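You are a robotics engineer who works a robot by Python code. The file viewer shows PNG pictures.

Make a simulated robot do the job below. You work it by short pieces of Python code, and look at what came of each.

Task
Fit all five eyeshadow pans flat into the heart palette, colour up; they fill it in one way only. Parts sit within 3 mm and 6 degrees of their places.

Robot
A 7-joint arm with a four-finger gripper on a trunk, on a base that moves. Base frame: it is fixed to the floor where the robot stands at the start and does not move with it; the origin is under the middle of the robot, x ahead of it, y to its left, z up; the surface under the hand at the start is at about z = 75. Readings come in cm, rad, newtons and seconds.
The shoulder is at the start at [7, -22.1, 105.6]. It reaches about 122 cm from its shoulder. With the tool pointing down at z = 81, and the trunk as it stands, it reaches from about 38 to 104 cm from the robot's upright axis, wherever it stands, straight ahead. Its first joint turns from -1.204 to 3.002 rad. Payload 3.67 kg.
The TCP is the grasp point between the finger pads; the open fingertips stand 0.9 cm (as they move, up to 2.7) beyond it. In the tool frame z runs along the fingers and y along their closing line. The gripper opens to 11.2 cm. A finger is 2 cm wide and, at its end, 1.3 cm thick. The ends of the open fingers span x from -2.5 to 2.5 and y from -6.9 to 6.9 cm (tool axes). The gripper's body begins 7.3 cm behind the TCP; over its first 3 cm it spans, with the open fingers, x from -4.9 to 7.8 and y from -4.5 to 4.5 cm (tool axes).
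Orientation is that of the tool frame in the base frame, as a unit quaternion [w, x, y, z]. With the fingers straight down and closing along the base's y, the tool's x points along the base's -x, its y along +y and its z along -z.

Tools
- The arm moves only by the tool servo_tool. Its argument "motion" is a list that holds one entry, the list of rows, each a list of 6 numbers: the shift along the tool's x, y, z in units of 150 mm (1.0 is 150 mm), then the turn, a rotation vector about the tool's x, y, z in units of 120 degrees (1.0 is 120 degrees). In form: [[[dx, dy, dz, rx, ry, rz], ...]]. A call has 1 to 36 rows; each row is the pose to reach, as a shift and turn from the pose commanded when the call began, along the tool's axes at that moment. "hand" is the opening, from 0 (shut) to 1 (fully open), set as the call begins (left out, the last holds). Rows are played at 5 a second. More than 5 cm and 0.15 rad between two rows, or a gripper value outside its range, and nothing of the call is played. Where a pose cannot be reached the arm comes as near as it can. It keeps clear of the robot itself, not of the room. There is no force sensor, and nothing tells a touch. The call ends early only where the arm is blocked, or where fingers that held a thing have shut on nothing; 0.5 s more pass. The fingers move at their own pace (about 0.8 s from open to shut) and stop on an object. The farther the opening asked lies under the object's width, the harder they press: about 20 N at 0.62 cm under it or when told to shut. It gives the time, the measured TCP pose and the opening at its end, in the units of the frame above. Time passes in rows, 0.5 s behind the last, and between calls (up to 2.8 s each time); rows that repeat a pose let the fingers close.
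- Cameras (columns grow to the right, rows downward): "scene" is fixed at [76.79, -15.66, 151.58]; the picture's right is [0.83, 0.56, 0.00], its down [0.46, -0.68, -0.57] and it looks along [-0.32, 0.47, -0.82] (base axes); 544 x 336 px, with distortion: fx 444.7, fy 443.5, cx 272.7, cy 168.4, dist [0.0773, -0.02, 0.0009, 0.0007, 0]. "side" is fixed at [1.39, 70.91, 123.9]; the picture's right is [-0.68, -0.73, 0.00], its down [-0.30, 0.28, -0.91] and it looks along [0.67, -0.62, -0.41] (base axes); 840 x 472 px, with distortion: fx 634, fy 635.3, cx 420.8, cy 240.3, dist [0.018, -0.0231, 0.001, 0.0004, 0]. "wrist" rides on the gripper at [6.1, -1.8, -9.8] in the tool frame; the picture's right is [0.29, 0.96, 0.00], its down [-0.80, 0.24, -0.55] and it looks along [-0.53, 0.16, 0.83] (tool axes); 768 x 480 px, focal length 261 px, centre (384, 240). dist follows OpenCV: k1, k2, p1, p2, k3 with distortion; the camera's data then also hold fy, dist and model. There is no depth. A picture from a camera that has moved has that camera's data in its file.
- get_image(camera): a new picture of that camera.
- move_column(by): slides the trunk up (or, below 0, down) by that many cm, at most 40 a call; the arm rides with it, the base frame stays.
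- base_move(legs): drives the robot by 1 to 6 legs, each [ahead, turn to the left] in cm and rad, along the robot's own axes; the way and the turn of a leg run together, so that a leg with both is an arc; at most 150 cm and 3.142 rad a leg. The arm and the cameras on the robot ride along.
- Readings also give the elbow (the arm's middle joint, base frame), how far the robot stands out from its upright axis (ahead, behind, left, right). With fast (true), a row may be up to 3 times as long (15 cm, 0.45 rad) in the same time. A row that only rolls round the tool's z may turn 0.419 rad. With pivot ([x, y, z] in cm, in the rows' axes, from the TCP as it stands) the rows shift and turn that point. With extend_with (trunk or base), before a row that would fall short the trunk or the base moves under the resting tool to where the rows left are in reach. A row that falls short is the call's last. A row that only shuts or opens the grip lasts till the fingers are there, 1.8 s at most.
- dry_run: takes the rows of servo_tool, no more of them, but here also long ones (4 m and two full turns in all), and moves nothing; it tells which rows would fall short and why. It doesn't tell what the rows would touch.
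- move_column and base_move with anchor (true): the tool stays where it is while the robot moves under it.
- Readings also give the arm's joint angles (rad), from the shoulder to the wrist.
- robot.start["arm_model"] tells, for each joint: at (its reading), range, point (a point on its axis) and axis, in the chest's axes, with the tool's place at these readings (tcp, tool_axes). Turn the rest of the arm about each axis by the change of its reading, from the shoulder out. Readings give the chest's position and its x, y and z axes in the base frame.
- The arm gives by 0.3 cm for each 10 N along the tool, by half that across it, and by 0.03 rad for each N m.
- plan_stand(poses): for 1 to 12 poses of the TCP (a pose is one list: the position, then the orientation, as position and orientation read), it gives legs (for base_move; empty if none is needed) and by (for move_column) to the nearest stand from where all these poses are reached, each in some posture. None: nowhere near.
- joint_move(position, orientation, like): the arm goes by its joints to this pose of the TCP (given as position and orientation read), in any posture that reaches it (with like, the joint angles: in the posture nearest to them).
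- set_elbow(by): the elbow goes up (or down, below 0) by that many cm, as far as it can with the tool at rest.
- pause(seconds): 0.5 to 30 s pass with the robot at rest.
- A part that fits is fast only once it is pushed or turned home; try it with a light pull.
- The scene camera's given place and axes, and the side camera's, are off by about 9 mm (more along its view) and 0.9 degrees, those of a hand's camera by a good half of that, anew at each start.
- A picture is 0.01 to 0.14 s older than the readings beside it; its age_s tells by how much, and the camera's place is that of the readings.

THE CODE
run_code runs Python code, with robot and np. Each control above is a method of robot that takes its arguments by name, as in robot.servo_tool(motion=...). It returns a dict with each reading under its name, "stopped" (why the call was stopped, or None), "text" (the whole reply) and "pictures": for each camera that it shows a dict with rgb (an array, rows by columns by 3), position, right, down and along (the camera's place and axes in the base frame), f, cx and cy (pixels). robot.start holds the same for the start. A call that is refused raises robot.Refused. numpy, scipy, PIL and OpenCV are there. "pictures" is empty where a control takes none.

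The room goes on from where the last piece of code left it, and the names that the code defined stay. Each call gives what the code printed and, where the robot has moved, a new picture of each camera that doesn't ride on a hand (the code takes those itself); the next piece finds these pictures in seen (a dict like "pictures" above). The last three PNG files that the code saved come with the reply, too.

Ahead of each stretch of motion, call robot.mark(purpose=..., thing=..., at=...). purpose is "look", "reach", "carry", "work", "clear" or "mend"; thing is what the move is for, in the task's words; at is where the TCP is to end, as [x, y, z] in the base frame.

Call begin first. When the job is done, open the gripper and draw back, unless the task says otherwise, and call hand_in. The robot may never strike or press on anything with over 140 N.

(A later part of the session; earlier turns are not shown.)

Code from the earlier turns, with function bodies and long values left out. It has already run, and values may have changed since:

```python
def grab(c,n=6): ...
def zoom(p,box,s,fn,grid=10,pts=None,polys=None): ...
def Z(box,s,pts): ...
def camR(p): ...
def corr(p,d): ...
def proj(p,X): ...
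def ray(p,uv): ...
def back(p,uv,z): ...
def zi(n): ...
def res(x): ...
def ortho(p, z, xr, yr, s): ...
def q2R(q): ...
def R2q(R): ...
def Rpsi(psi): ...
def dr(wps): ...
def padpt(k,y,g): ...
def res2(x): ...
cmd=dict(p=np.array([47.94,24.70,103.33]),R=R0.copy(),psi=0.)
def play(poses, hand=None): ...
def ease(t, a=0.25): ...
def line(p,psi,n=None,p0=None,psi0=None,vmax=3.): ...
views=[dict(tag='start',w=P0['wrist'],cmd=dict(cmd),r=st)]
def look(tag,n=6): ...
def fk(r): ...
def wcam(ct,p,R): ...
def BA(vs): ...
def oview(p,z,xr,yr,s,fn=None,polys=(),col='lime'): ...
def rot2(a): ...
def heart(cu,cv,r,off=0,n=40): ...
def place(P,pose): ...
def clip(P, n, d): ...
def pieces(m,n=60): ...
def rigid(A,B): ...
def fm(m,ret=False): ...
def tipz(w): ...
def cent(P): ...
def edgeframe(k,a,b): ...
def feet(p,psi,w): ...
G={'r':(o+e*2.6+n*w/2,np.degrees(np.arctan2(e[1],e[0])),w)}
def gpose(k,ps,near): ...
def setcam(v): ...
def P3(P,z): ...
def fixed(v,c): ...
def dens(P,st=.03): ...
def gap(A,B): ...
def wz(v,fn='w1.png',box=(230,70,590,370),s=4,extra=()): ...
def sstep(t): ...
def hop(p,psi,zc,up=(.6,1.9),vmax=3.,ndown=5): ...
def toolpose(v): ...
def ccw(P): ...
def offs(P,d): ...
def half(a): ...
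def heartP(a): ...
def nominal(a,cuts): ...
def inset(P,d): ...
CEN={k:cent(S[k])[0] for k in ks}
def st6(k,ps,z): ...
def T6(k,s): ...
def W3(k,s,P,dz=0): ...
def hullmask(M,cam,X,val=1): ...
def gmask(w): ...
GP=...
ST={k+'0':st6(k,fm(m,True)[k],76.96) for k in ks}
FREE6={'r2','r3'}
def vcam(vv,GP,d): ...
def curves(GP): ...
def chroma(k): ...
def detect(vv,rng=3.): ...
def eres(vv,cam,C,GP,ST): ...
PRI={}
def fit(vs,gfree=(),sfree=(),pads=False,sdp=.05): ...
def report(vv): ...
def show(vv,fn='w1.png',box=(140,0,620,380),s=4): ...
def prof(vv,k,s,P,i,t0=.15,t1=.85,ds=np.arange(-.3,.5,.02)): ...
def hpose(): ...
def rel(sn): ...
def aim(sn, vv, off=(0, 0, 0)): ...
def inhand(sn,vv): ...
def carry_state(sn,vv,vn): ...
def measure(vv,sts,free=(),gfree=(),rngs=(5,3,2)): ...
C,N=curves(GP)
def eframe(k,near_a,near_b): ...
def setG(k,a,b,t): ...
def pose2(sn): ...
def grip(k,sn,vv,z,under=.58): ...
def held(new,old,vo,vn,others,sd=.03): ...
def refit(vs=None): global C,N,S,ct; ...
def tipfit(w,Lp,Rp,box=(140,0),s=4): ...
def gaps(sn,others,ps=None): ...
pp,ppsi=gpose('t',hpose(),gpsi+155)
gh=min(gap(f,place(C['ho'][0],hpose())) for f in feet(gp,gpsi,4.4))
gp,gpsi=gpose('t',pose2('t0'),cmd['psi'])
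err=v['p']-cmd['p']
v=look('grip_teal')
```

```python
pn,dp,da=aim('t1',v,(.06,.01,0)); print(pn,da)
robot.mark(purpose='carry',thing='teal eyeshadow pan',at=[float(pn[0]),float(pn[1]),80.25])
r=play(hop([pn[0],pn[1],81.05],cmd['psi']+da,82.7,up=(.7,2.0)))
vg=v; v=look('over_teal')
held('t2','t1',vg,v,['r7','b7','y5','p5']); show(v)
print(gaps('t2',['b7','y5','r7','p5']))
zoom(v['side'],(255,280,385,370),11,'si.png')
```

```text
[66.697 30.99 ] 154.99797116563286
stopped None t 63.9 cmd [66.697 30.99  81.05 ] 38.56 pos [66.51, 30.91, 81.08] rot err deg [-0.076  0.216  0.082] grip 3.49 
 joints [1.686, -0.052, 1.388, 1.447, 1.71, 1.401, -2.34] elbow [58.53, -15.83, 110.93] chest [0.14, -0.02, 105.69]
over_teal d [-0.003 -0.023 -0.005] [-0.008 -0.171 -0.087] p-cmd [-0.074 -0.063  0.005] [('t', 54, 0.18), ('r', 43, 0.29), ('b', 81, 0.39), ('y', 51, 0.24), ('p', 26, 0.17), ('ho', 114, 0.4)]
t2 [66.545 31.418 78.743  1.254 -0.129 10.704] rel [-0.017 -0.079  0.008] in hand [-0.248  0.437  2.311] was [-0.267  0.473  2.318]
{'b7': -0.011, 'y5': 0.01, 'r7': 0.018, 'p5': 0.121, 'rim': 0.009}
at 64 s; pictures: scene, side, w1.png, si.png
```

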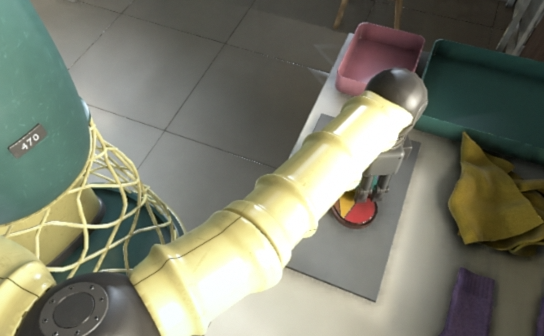

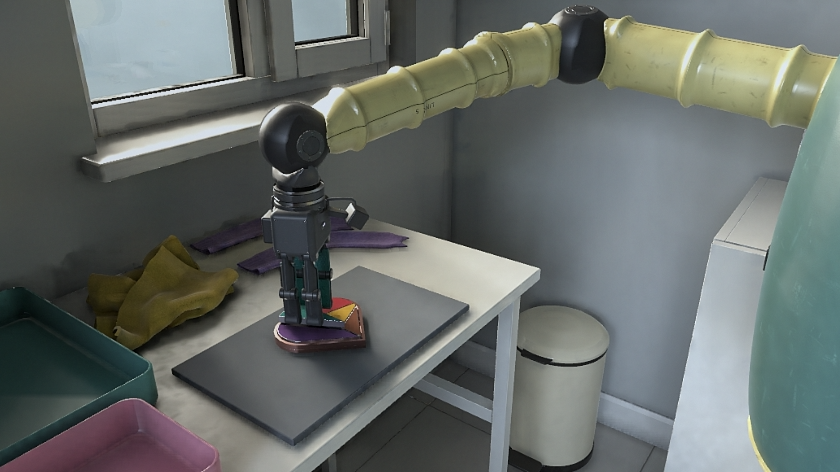

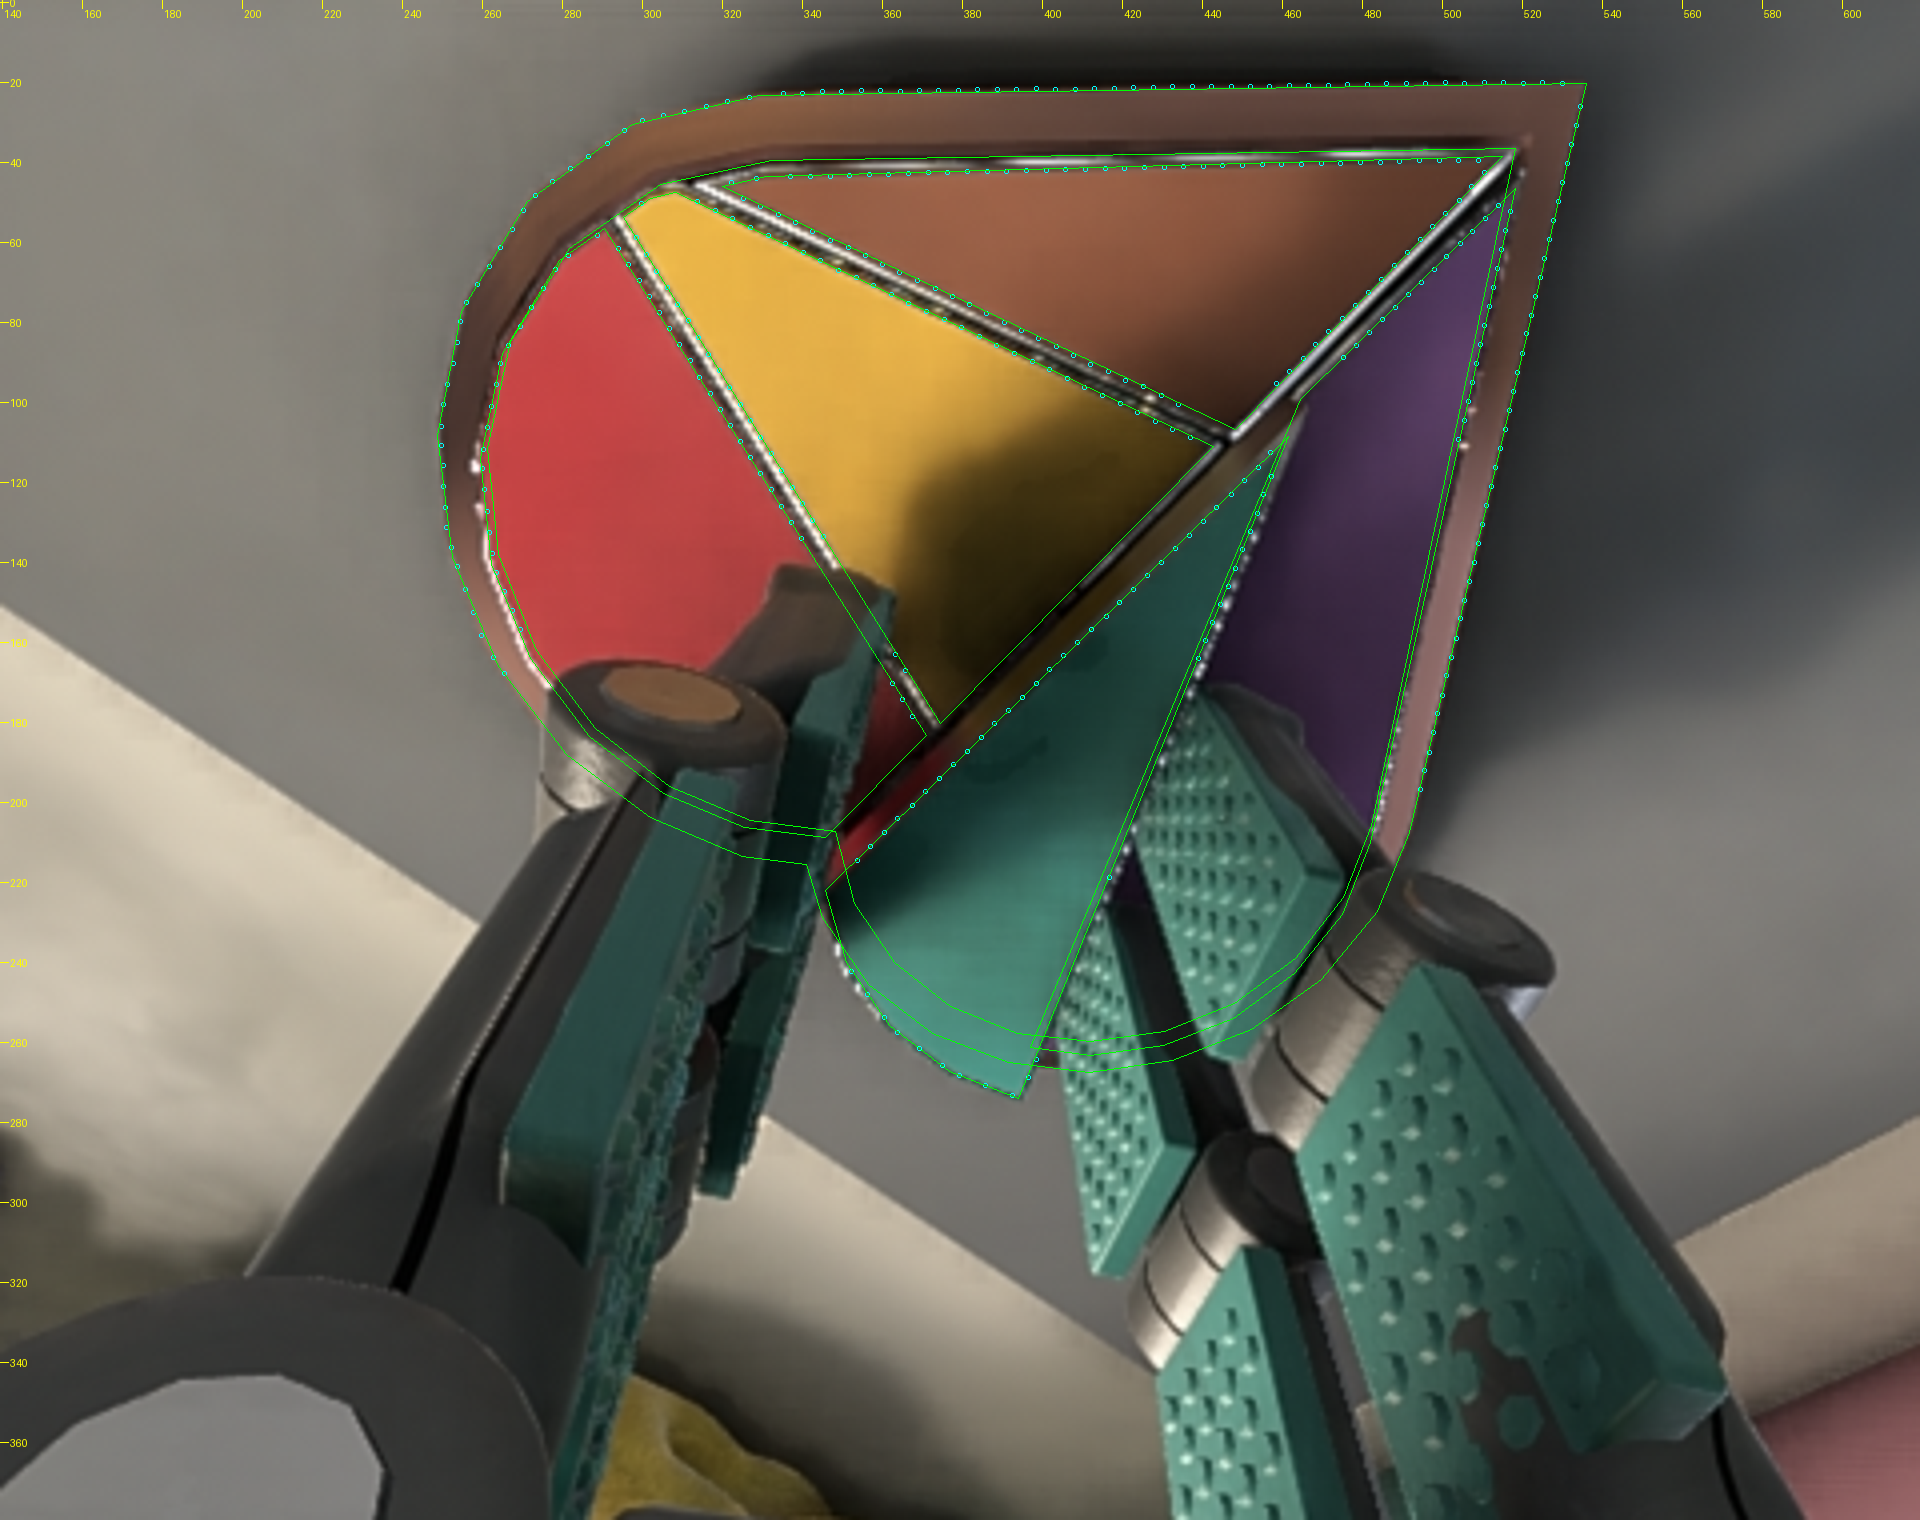

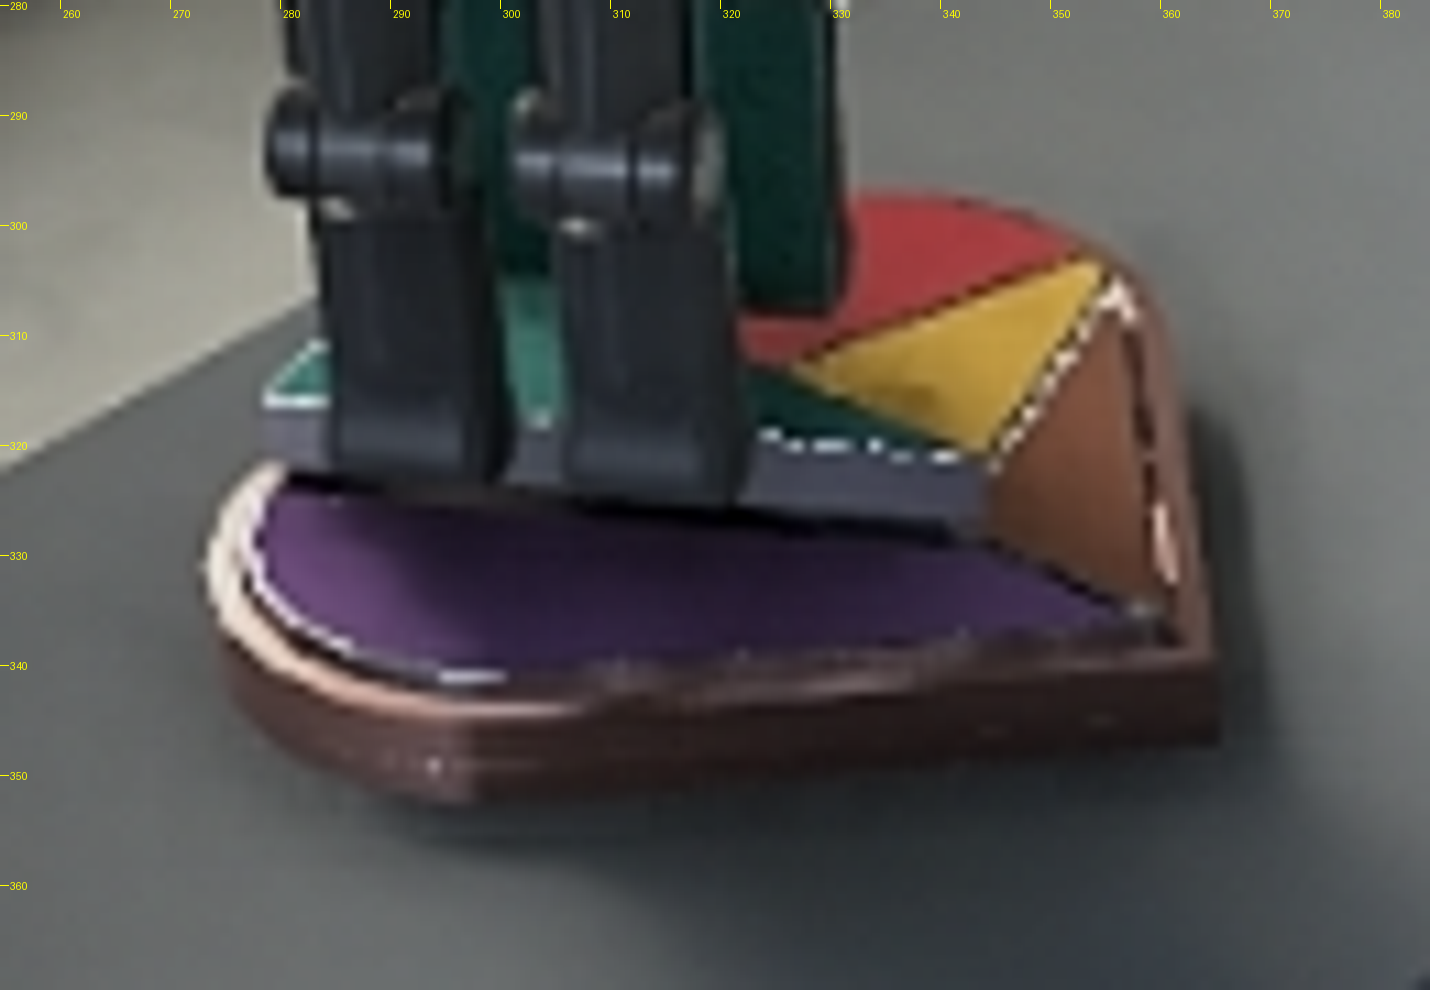

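```python
vs=[q for q in views if q['tag'] in('rel_yellow','rel_purple','low_teal','over_teal')]
for q in vs: detect(q,2)
fit(vs,(),['p5','b7','y5','r7','t2'])
for s_ in('p5','b7','y5','r7','t2'): print(s_,rel(s_))
print(ST['t2']); report(v)
def offpose(k,off): h=hpose(); c=place(CEN[k]+np.array(off[:2]),h); a=h[2]+off[2]; return np.r_[c-rot2(a)@CEN[k],a]
for off in [(.08,.01,0),(.08,.01,-.2),(.1,.02,-.2),(.0,-.01,-.2)]: print(off,gaps('t2',['b7','y5','r7','p5'],offpose('t',off)))
_,dp,da=aim('t2',v,(.08,.0,-.15)); print(dp,da)
r=play(line(cmd['p']+np.r_[dp,-.25],cmd['psi']+da,n=2))
v0=v; v=look('near_teal'); held('t3','t2',v0,v,['r7','b7','y5','p5']); print(gaps('t3',['b7','y5','r7','p5'])); show(v,box=(310,70,520,290),s=7)
```

```text
p5 [ 0.065  0.033 -0.448]
b7 [0.039 0.007 0.444]
y5 [ 0.053 -0.007  0.114]
r7 [0.038 0.    0.309]
t2 [-0.003 -0.076  0.027]
[66.559 31.424 78.74   1.163  0.045 10.723]
over_teal d [ 0.017 -0.014 -0.015] [-0.022 -0.028 -0.087] p-cmd [-0.054 -0.054 -0.004] [('t', 54, 0.18), ('r', 43, 0.22), ('b', 81, 0.17), ('y', 51, 0.15), ('p', 26, 0.15), ('ho', 114, 0.26)]
(0.08, 0.01, 0) {'b7': 0.08, 'y5': 0.093, 'r7': 0.084, 'p5': 0.068, 'rim': -0.038}
(0.08, 0.01, -0.2) {'b7': 0.098, 'y5': 0.094, 'r7': 0.077, 'p5': 0.08, 'rim': -0.043}
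(0.1, 0.02, -0.2) {'b7': 0.108, 'y5': 0.104, 'r7': 0.087, 'p5': 0.08, 'rim': -0.065}
(0.0, -0.01, -0.2) {'b7': 0.078, 'y5': 0.074, 'r7': 0.057, 'p5': 0.061, 'rim': 0.033}
[0.065 0.09 ] -0.17670041595954444
stopped None t 64.6 cmd [66.762 31.08  80.8  ] 38.39 pos [66.69, 31.05, 80.67] rot err deg [-0.146  0.071 -0.104] grip 3.49 
 joints [1.681, -0.056, 1.384, 1.44, 1.71, 1.4, -2.335] elbow [58.36, -15.7, 110.62] chest [0.13, -0.02, 105.69]
near_teal d [ 0.025  0.053 -0.   ] [-0.015 -0.03  -0.077] p-cmd [-0.008  0.022 -0.123] [('t', 52, 0.2), ('r', 44, 0.17), ('b', 87, 0.15), ('y', 62, 0.17), ('p', 27, 0.11), ('ho', 121, 0.25)]
t3 [66.689 31.605 78.371  0.547  0.288 10.472] rel [ 0.159  0.078 -0.224] in hand [-0.27   0.443  2.303] was [-0.246  0.436  2.304]
{'b7': 0.168, 'y5': 0.163, 'r7': 0.145, 'p5': 0.058, 'rim': -0.14}
at 65 s; pictures: scene, side, w1.png
```

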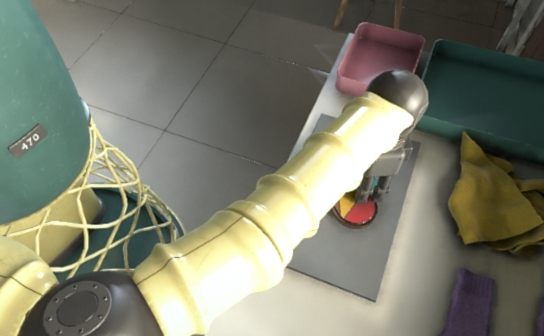

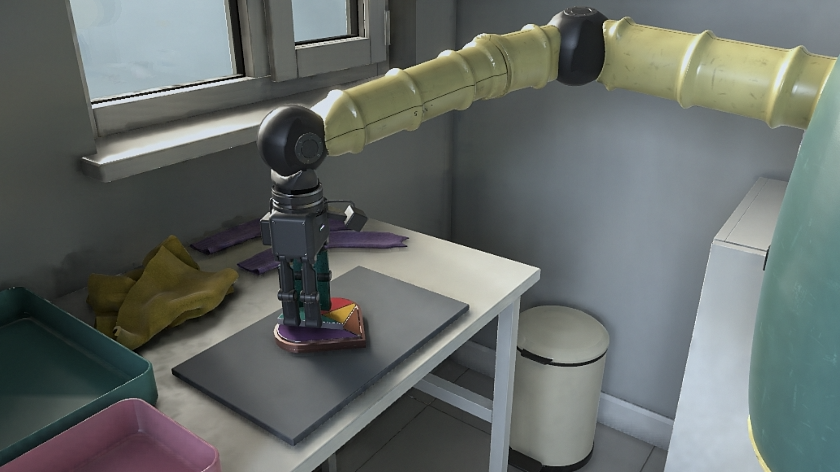

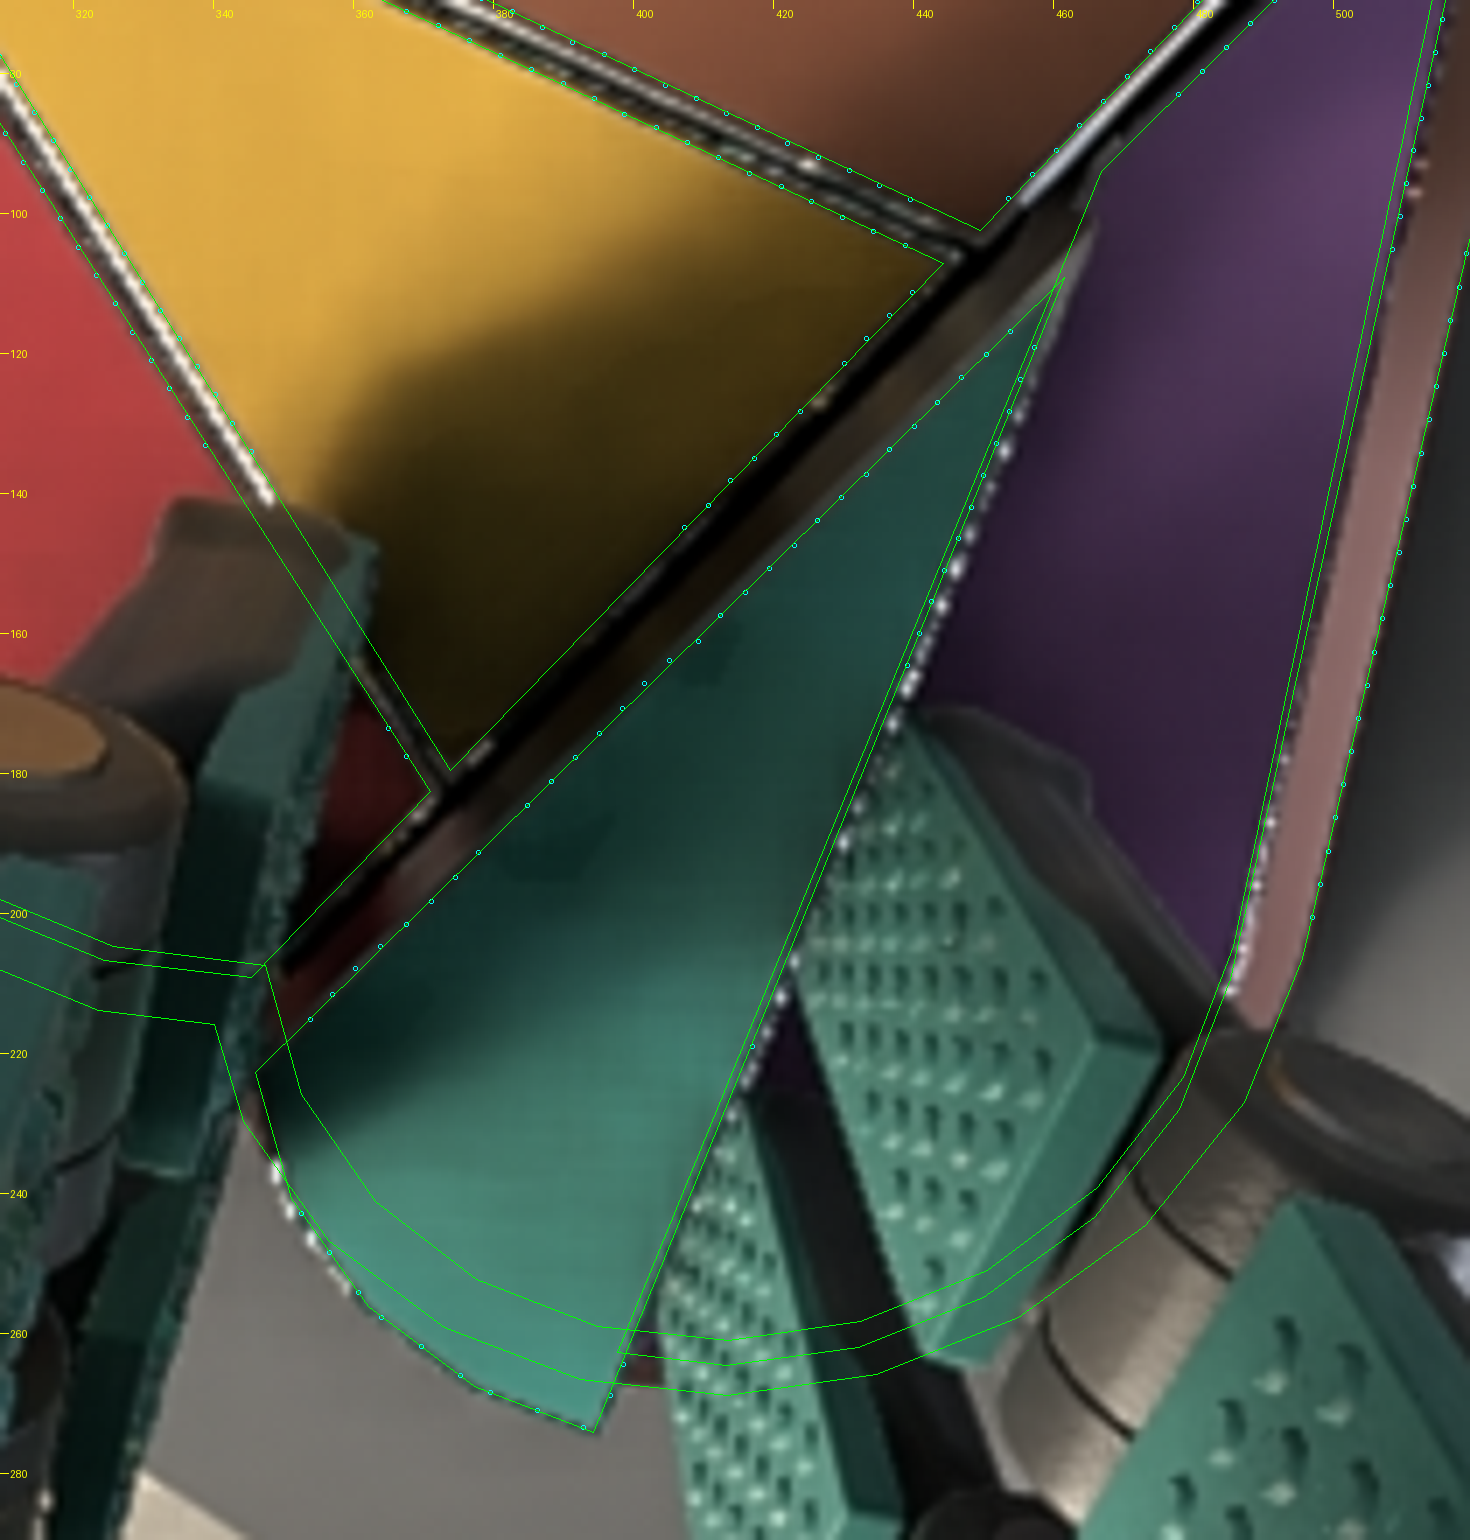

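```python
c0=cmd['p'].copy(); Rh=rot2(hpose()[2])
r=play([(c0+np.r_[Rh@np.array(d),dz],cmd['psi']) for d,dz in[((-.05,-.035),-.1),((-.14,-.07),-.2),((-.18,-.08),-.3),((-.18,-.08),-.42),((-.18,-.08),-.53)]])
v0=v; v=look('in_teal'); held('t4','t3',v0,v,['r7','b7','y5','p5']); print(gaps('t4',['b7','y5','r7','p5'])); show(v,box=(310,70,520,290),s=7)
zoom(v['side'],(255,280,385,370),11,'si.png')
```

```text
stopped None t 65.9 cmd [66.6   30.968 80.27 ] 38.39 pos [66.55, 31.08, 80.33] rot err deg [-0.146  0.071 -0.104] grip 3.49 
 joints [1.677, -0.056, 1.381, 1.442, 1.707, 1.395, -2.335] elbow [58.17, -15.56, 110.33] chest [0.11, -0.04, 105.69]
in_teal d [ 0.122  0.032 -0.023] [-0.356 -0.009 -0.035] p-cmd [0.09  0.091 0.023] [('t', 41, 0.13), ('r', 42, 0.28), ('b', 89, 0.52), ('y', 52, 0.23), ('p', 29, 0.37), ('ho', 124, 0.41)]
t4 [66.631 31.57  77.988 -0.27   0.139 10.729] rel [0.096 0.053 0.033] in hand [-0.288  0.453  2.3  ] was [-0.27   0.443  2.303]
{'b7': 0.121, 'y5': 0.136, 'r7': 0.128, 'p5': 0.035, 'rim': -0.066}
at 66 s; pictures: scene, side, w1.png, si.png
```

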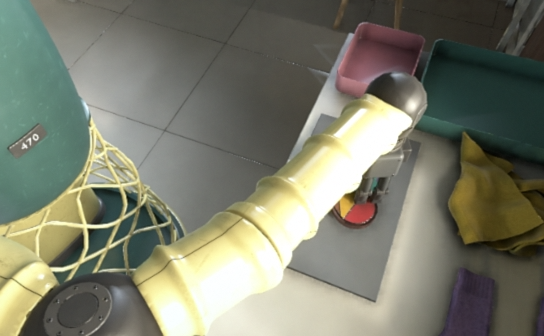

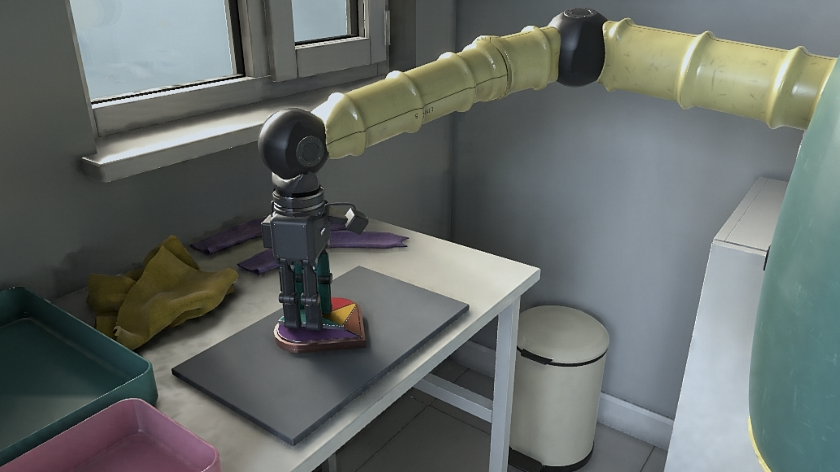

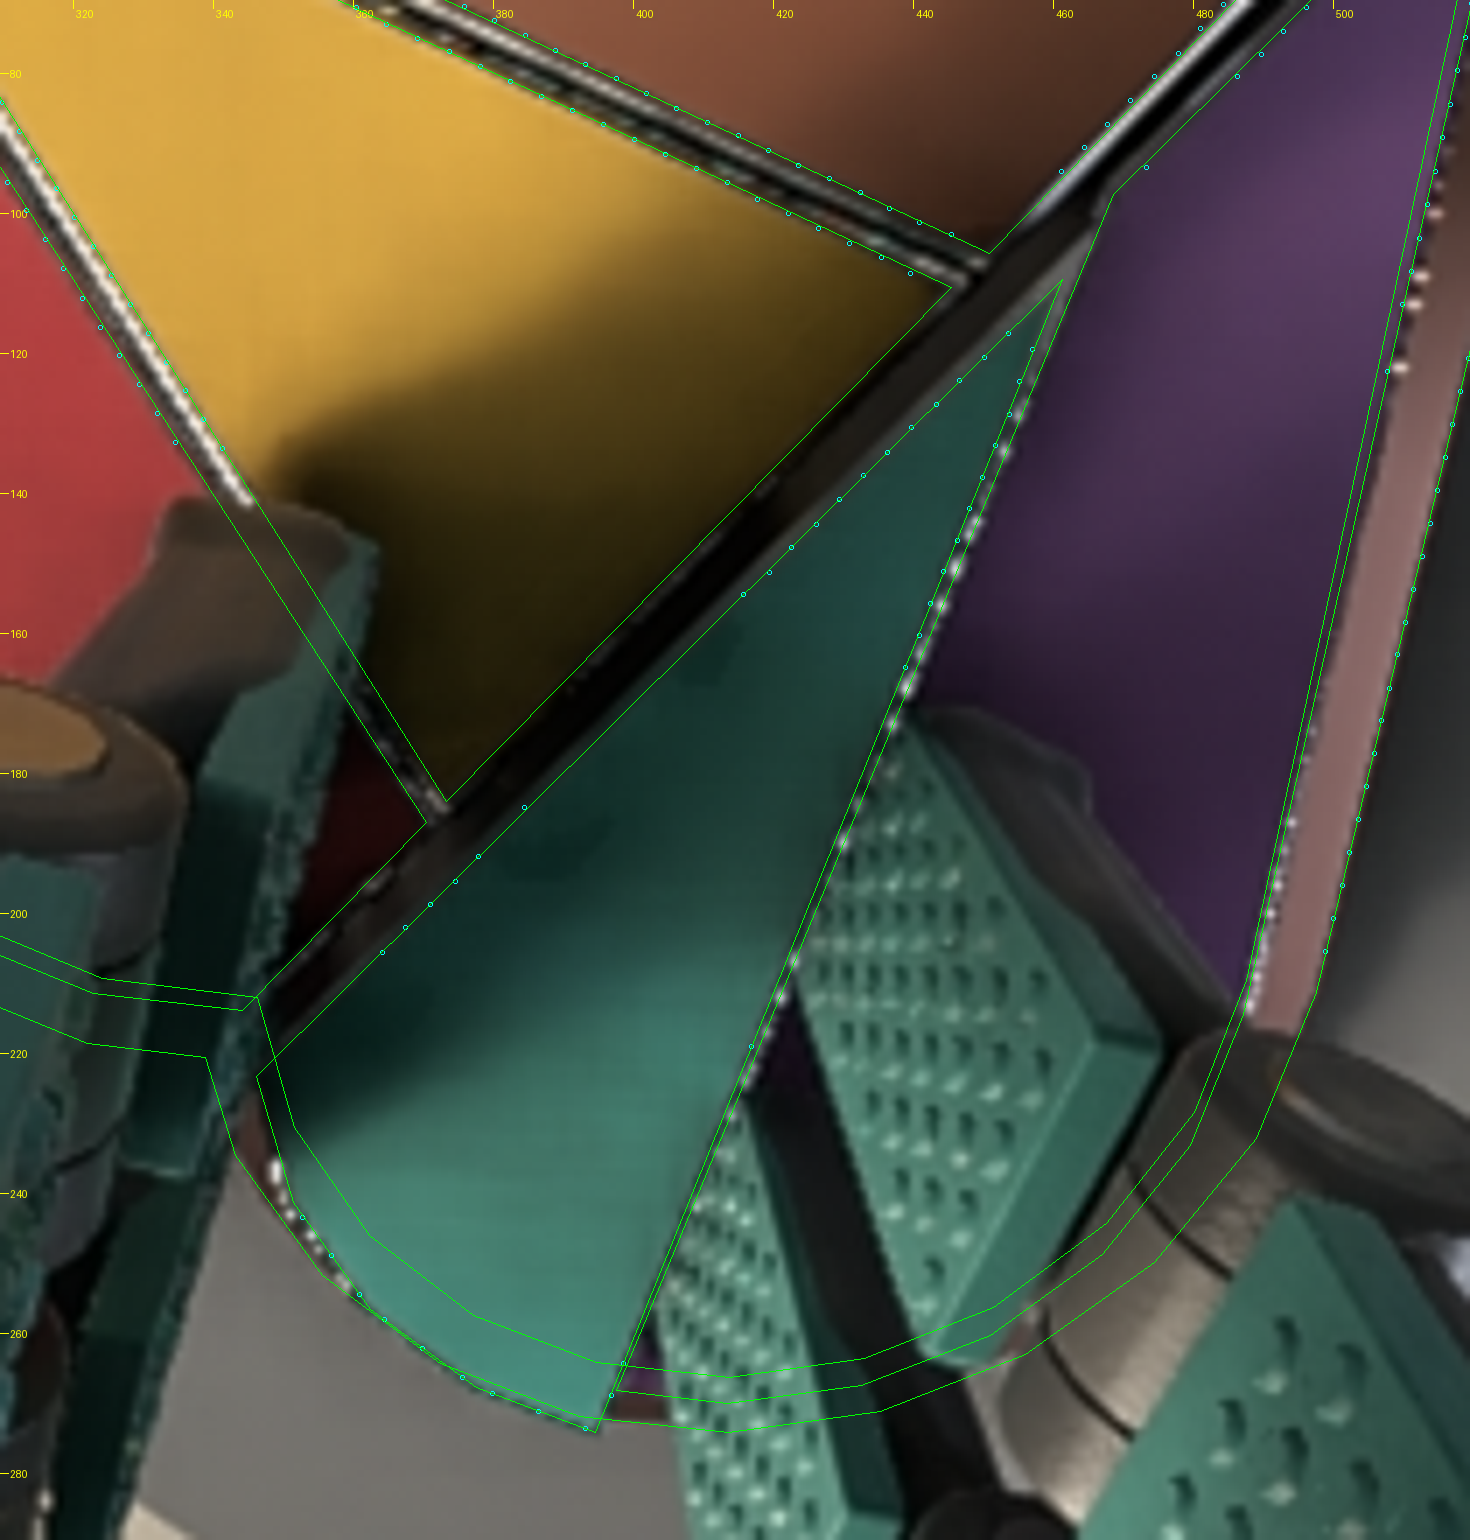

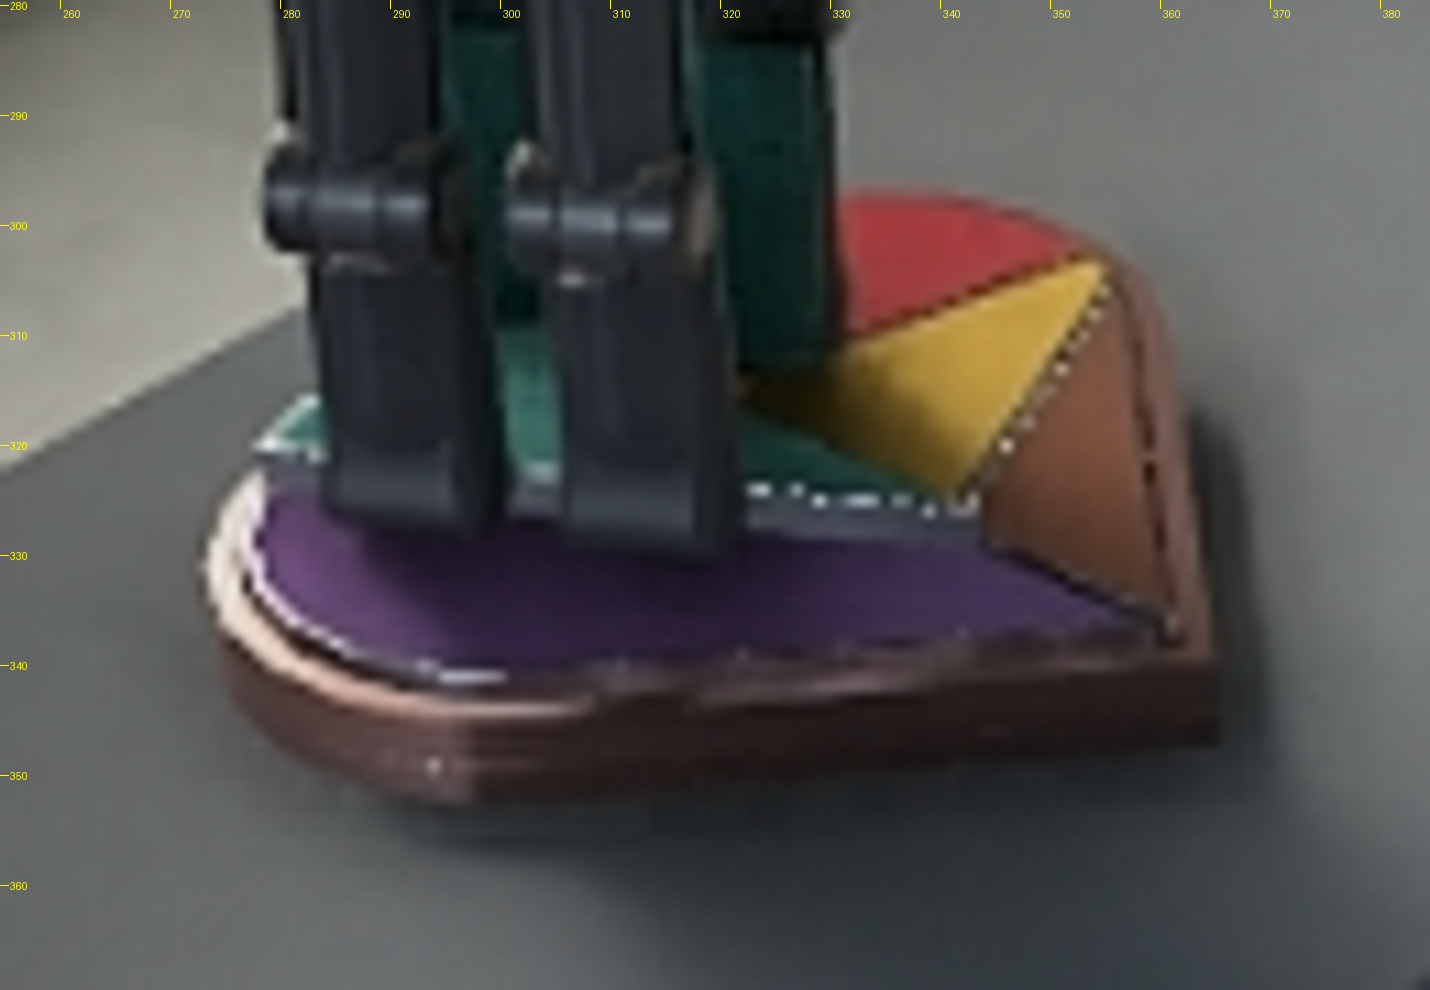

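```python
for a_,b_ in [('b8','b7'),('y8','y5'),('r8','r7'),('p8','p5')]: ST[a_]=ST[b_].copy()
measure(v,['t4','b8','y8','r8','p8'],['t4','b8','y8','r8','p8'],rngs=(3,2,2))
print(gaps('t4',['b8','y8','r8','p8']))
measure(v,['t4','b8','y5','r7','p5'],['t4','b8'],rngs=(3,2,2))
print(gaps('t4',['b8','y5','r7','p5']))
show(v,box=(230,0,560,290),s=5)
```

```text
in_teal d [ 0.131 -0.006  0.007] [-0.014 -0.003 -0.061] p-cmd [0.099 0.052 0.053] [('t', 41, 0.14), ('b', 88, 0.12), ('y', 52, 0.13), ('r', 42, 0.21), ('p', 29, 0.1), ('ho', 123, 0.26)]
t4 [66.638 31.553 77.994  0.14  -0.305 10.575] rel [ 0.099  0.036 -0.122] in hand [-0.291  0.46   2.327]
b8 [61.947 27.053 77.435  0.     0.    11.025] rel [ 0.048 -0.039  0.329] in hand [ 6.175 -0.181  2.915]
y8 [64.92  27.313 77.435  0.     0.    10.586] rel [ 0.064 -0.04  -0.111] in hand [ 3.676 -1.813  2.906]
r8 [68.17  26.938 77.435  0.     0.    10.975] rel [ 0.045 -0.027  0.279] in hand [ 1.352 -4.115  2.899]
p8 [63.645 32.75  77.435  0.     0.    10.187] rel [ 0.073  0.033 -0.51 ] in hand [1.321 3.251 2.888]
{'b8': 0.164, 'y8': 0.161, 'r8': 0.134, 'p8': 0.052, 'rim': -0.067}
in_teal d [ 0.123  0.001 -0.008] [-0.032 -0.009 -0.027] p-cmd [0.09  0.059 0.038] [('t', 41, 0.14), ('b', 88, 0.11), ('y', 52, 0.27), ('r', 42, 0.36), ('p', 29, 0.12), ('ho', 123, 0.31)]
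t4 [66.63  31.555 77.991  0.061 -0.134 10.665] rel [ 0.092  0.04  -0.032] in hand [-0.29   0.457  2.315]
b8 [61.943 27.054 77.435  0.     0.    11.057] rel [ 0.045 -0.037  0.361] in hand [ 6.174 -0.183  2.901]
{'b8': 0.157, 'y5': 0.123, 'r7': 0.112, 'p5': 0.049, 'rim': -0.058}
at 66 s; pictures: w1.png
```

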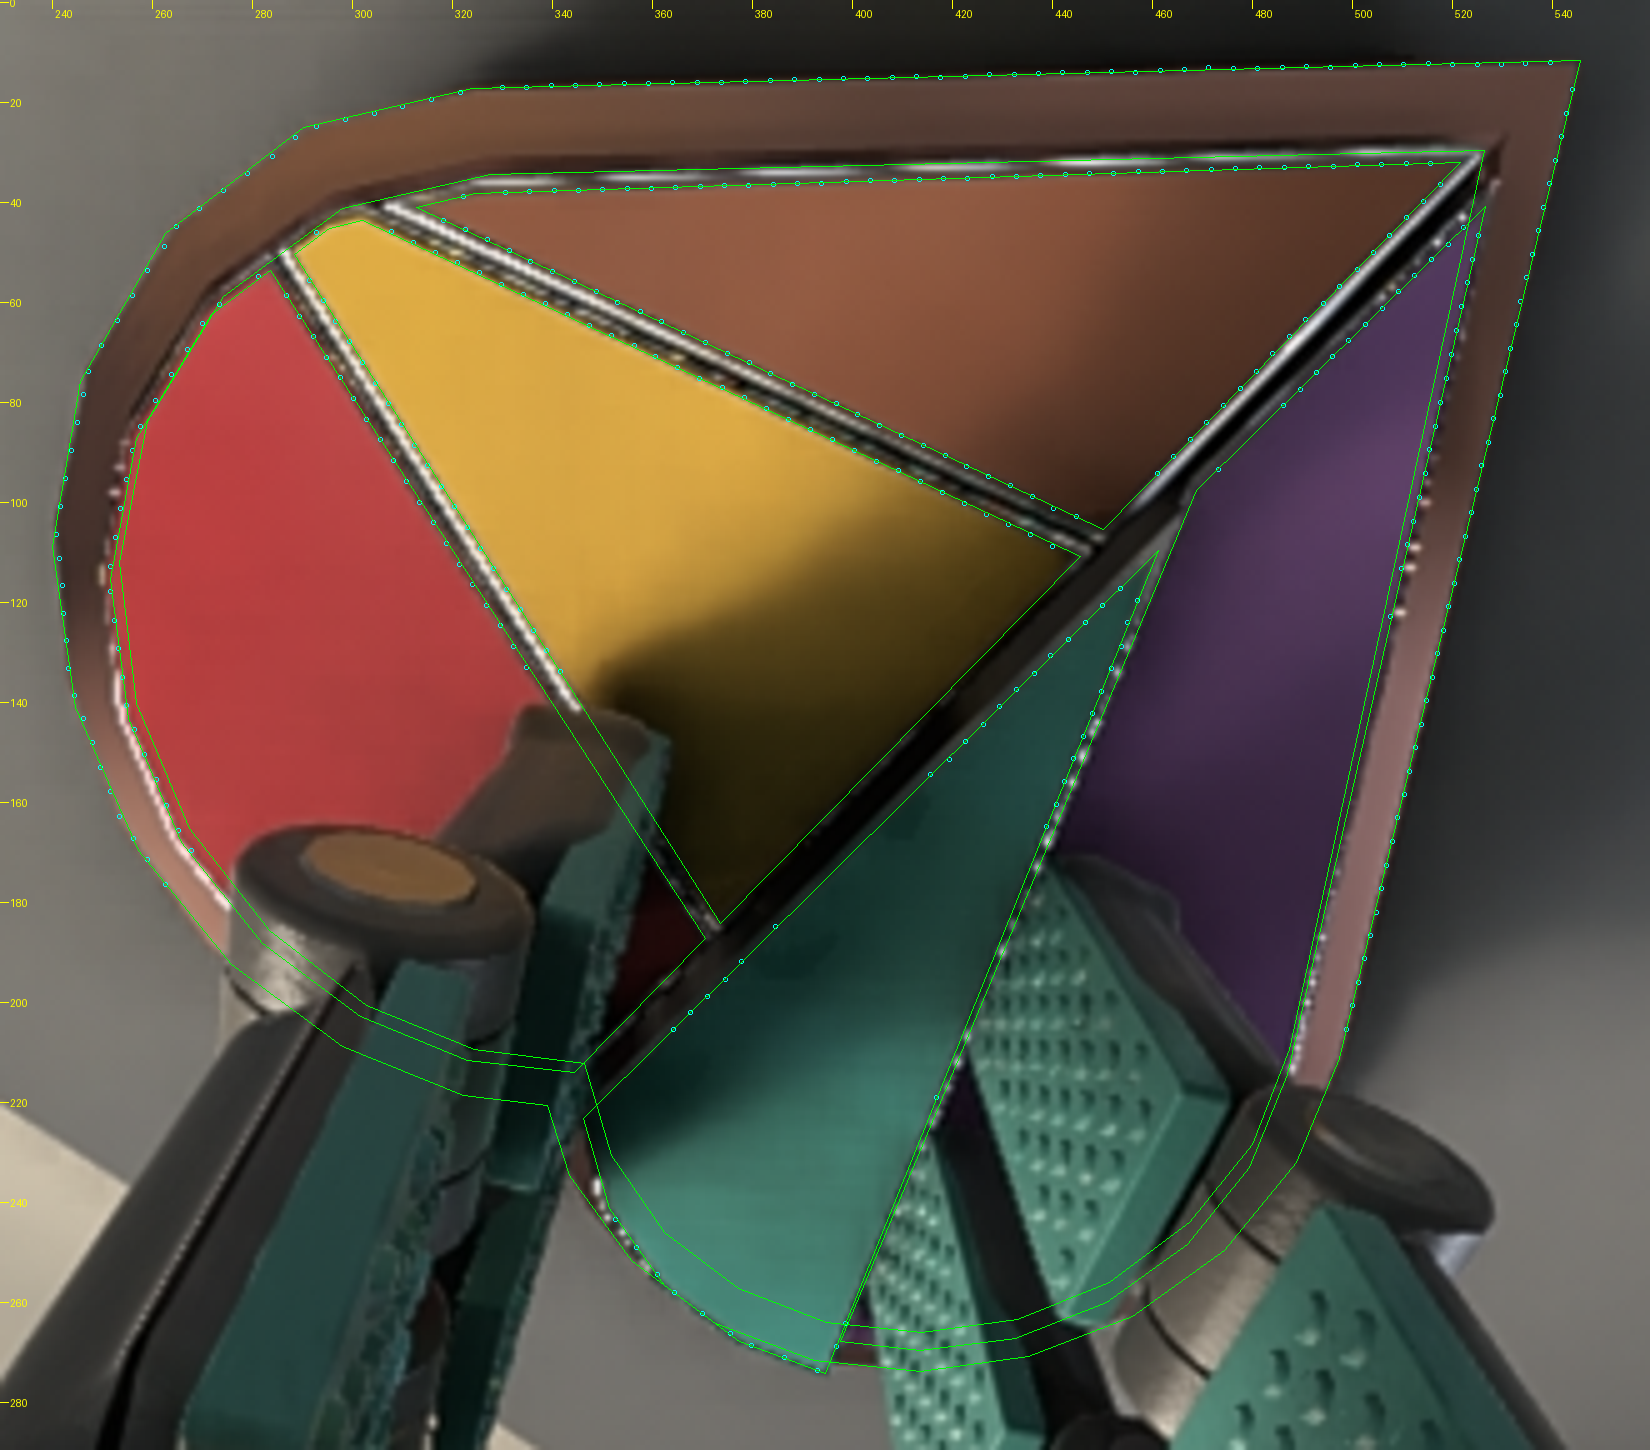

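```python
measure(v,['t4','b8','y8','r8','p8'],['t4','b8'],rngs=(2,))
r=play([(cmd['p']+np.r_[Rh@np.array([-.11,-.06]),-.06],cmd['psi'])])
v0=v; v=look('in_teal2'); held('t6','t4',v0,v,['r8','b8','y8','p8']); print(gaps('t6',['b8','y8','r8','p8']))
```

```text
in_teal d [ 0.1   -0.008  0.01 ] [-0.004  0.004 -0.008] p-cmd [0.068 0.05  0.056] [('t', 32, 0.12), ('b', 19, 0.1), ('y', 1, 0.13), ('r', 11, 0.18), ('p', 13, 0.1), ('ho', 24, 0.39)]
t4 [66.604 31.553 77.99   0.232 -0.298 10.629] rel [ 0.065  0.042 -0.067] in hand [-0.291  0.463  2.334]
b8 [61.943 27.048 77.435  0.     0.    10.898] rel [ 0.044 -0.043  0.202] in hand [ 6.155 -0.194  2.917]
stopped None t 66.4 cmd [66.503 30.888 80.21 ] 38.39 pos [66.64, 30.94, 80.27] rot err deg [ 0.     0.    -0.212] grip 3.49 
 joints [1.677, -0.052, 1.381, 1.447, 1.703, 1.391, -2.33] elbow [58.58, -15.74, 110.48] chest [0.13, -0.03, 105.69]
in_teal2 d [0.011 0.049 0.022] [-0.006  0.007 -0.046] p-cmd [0.138 0.073 0.04 ] [('t', 44, 0.13), ('r', 42, 0.25), ('b', 88, 0.2), ('y', 52, 0.17), ('p', 31, 0.14), ('ho', 124, 0.25)]
t6 [66.587 31.503 77.925  0.104 -0.585 10.526] rel [ 0.039 -0.004 -0.17 ] in hand [-0.292  0.462  2.324] was [-0.291  0.463  2.334]
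{'b8': 0.133, 'y8': 0.122, 'r8': 0.093, 'p8': 0.062, 'rim': -0.002}
at 66 s; pictures: scene, side
```

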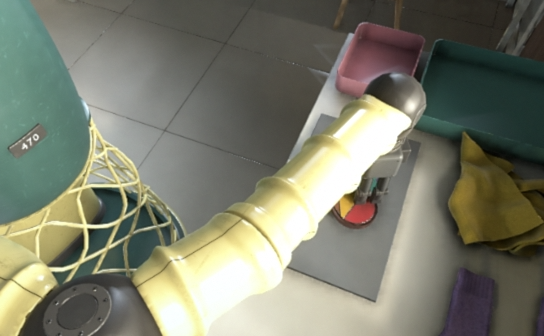

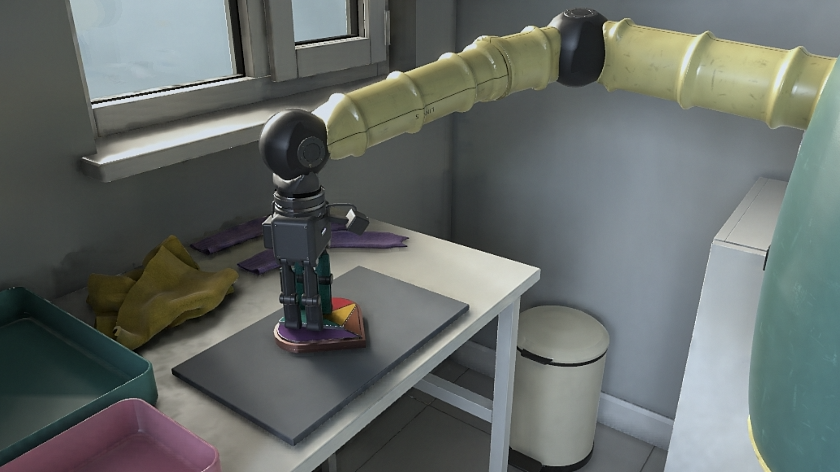

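```python
robot.mark(purpose='clear',thing='teal eyeshadow pan',at=[float(c) for c in cmd['p']])
r=play([(cmd['p']+[0,0,.02],cmd['psi'])]*2,hand=4.2/11.2)
v0=v; v=look('rel_teal'); ST['t9']=st6('t',hpose(),77.44); FREE6.add('t9')
measure(v,['t9','b8','y8','r8','p8'],['t9'],rngs=(4,2,2)); show(v,box=(230,0,560,290),s=5)
zoom(v['side'],(255,280,385,370),11,'si.png')
```

```text
stopped None t 67.6 cmd [66.503 30.888 80.23 ] 38.39 pos [66.65, 30.92, 80.25] rot err deg [ 0.    0.   -0.32] grip 4.2 
 joints [1.677, -0.052, 1.381, 1.447, 1.703, 1.391, -2.33] elbow [58.58, -15.74, 110.48] chest [0.13, -0.03, 105.69]
rel_teal d [0.01  0.035 0.002] [-0.008  0.004 -0.054] p-cmd [ 0.142  0.048 -0.006] [('t', 71, 0.15), ('b', 90, 0.2), ('y', 74, 0.2), ('r', 44, 0.21), ('p', 70, 0.14), ('ho', 131, 0.22)]
t9 [66.57  31.437 77.494  0.328  0.364 11.012] rel [ 0.011 -0.066  0.316] in hand [-0.251  0.441  2.73 ]
at 68 s; pictures: scene, side, w1.png, si.png
```

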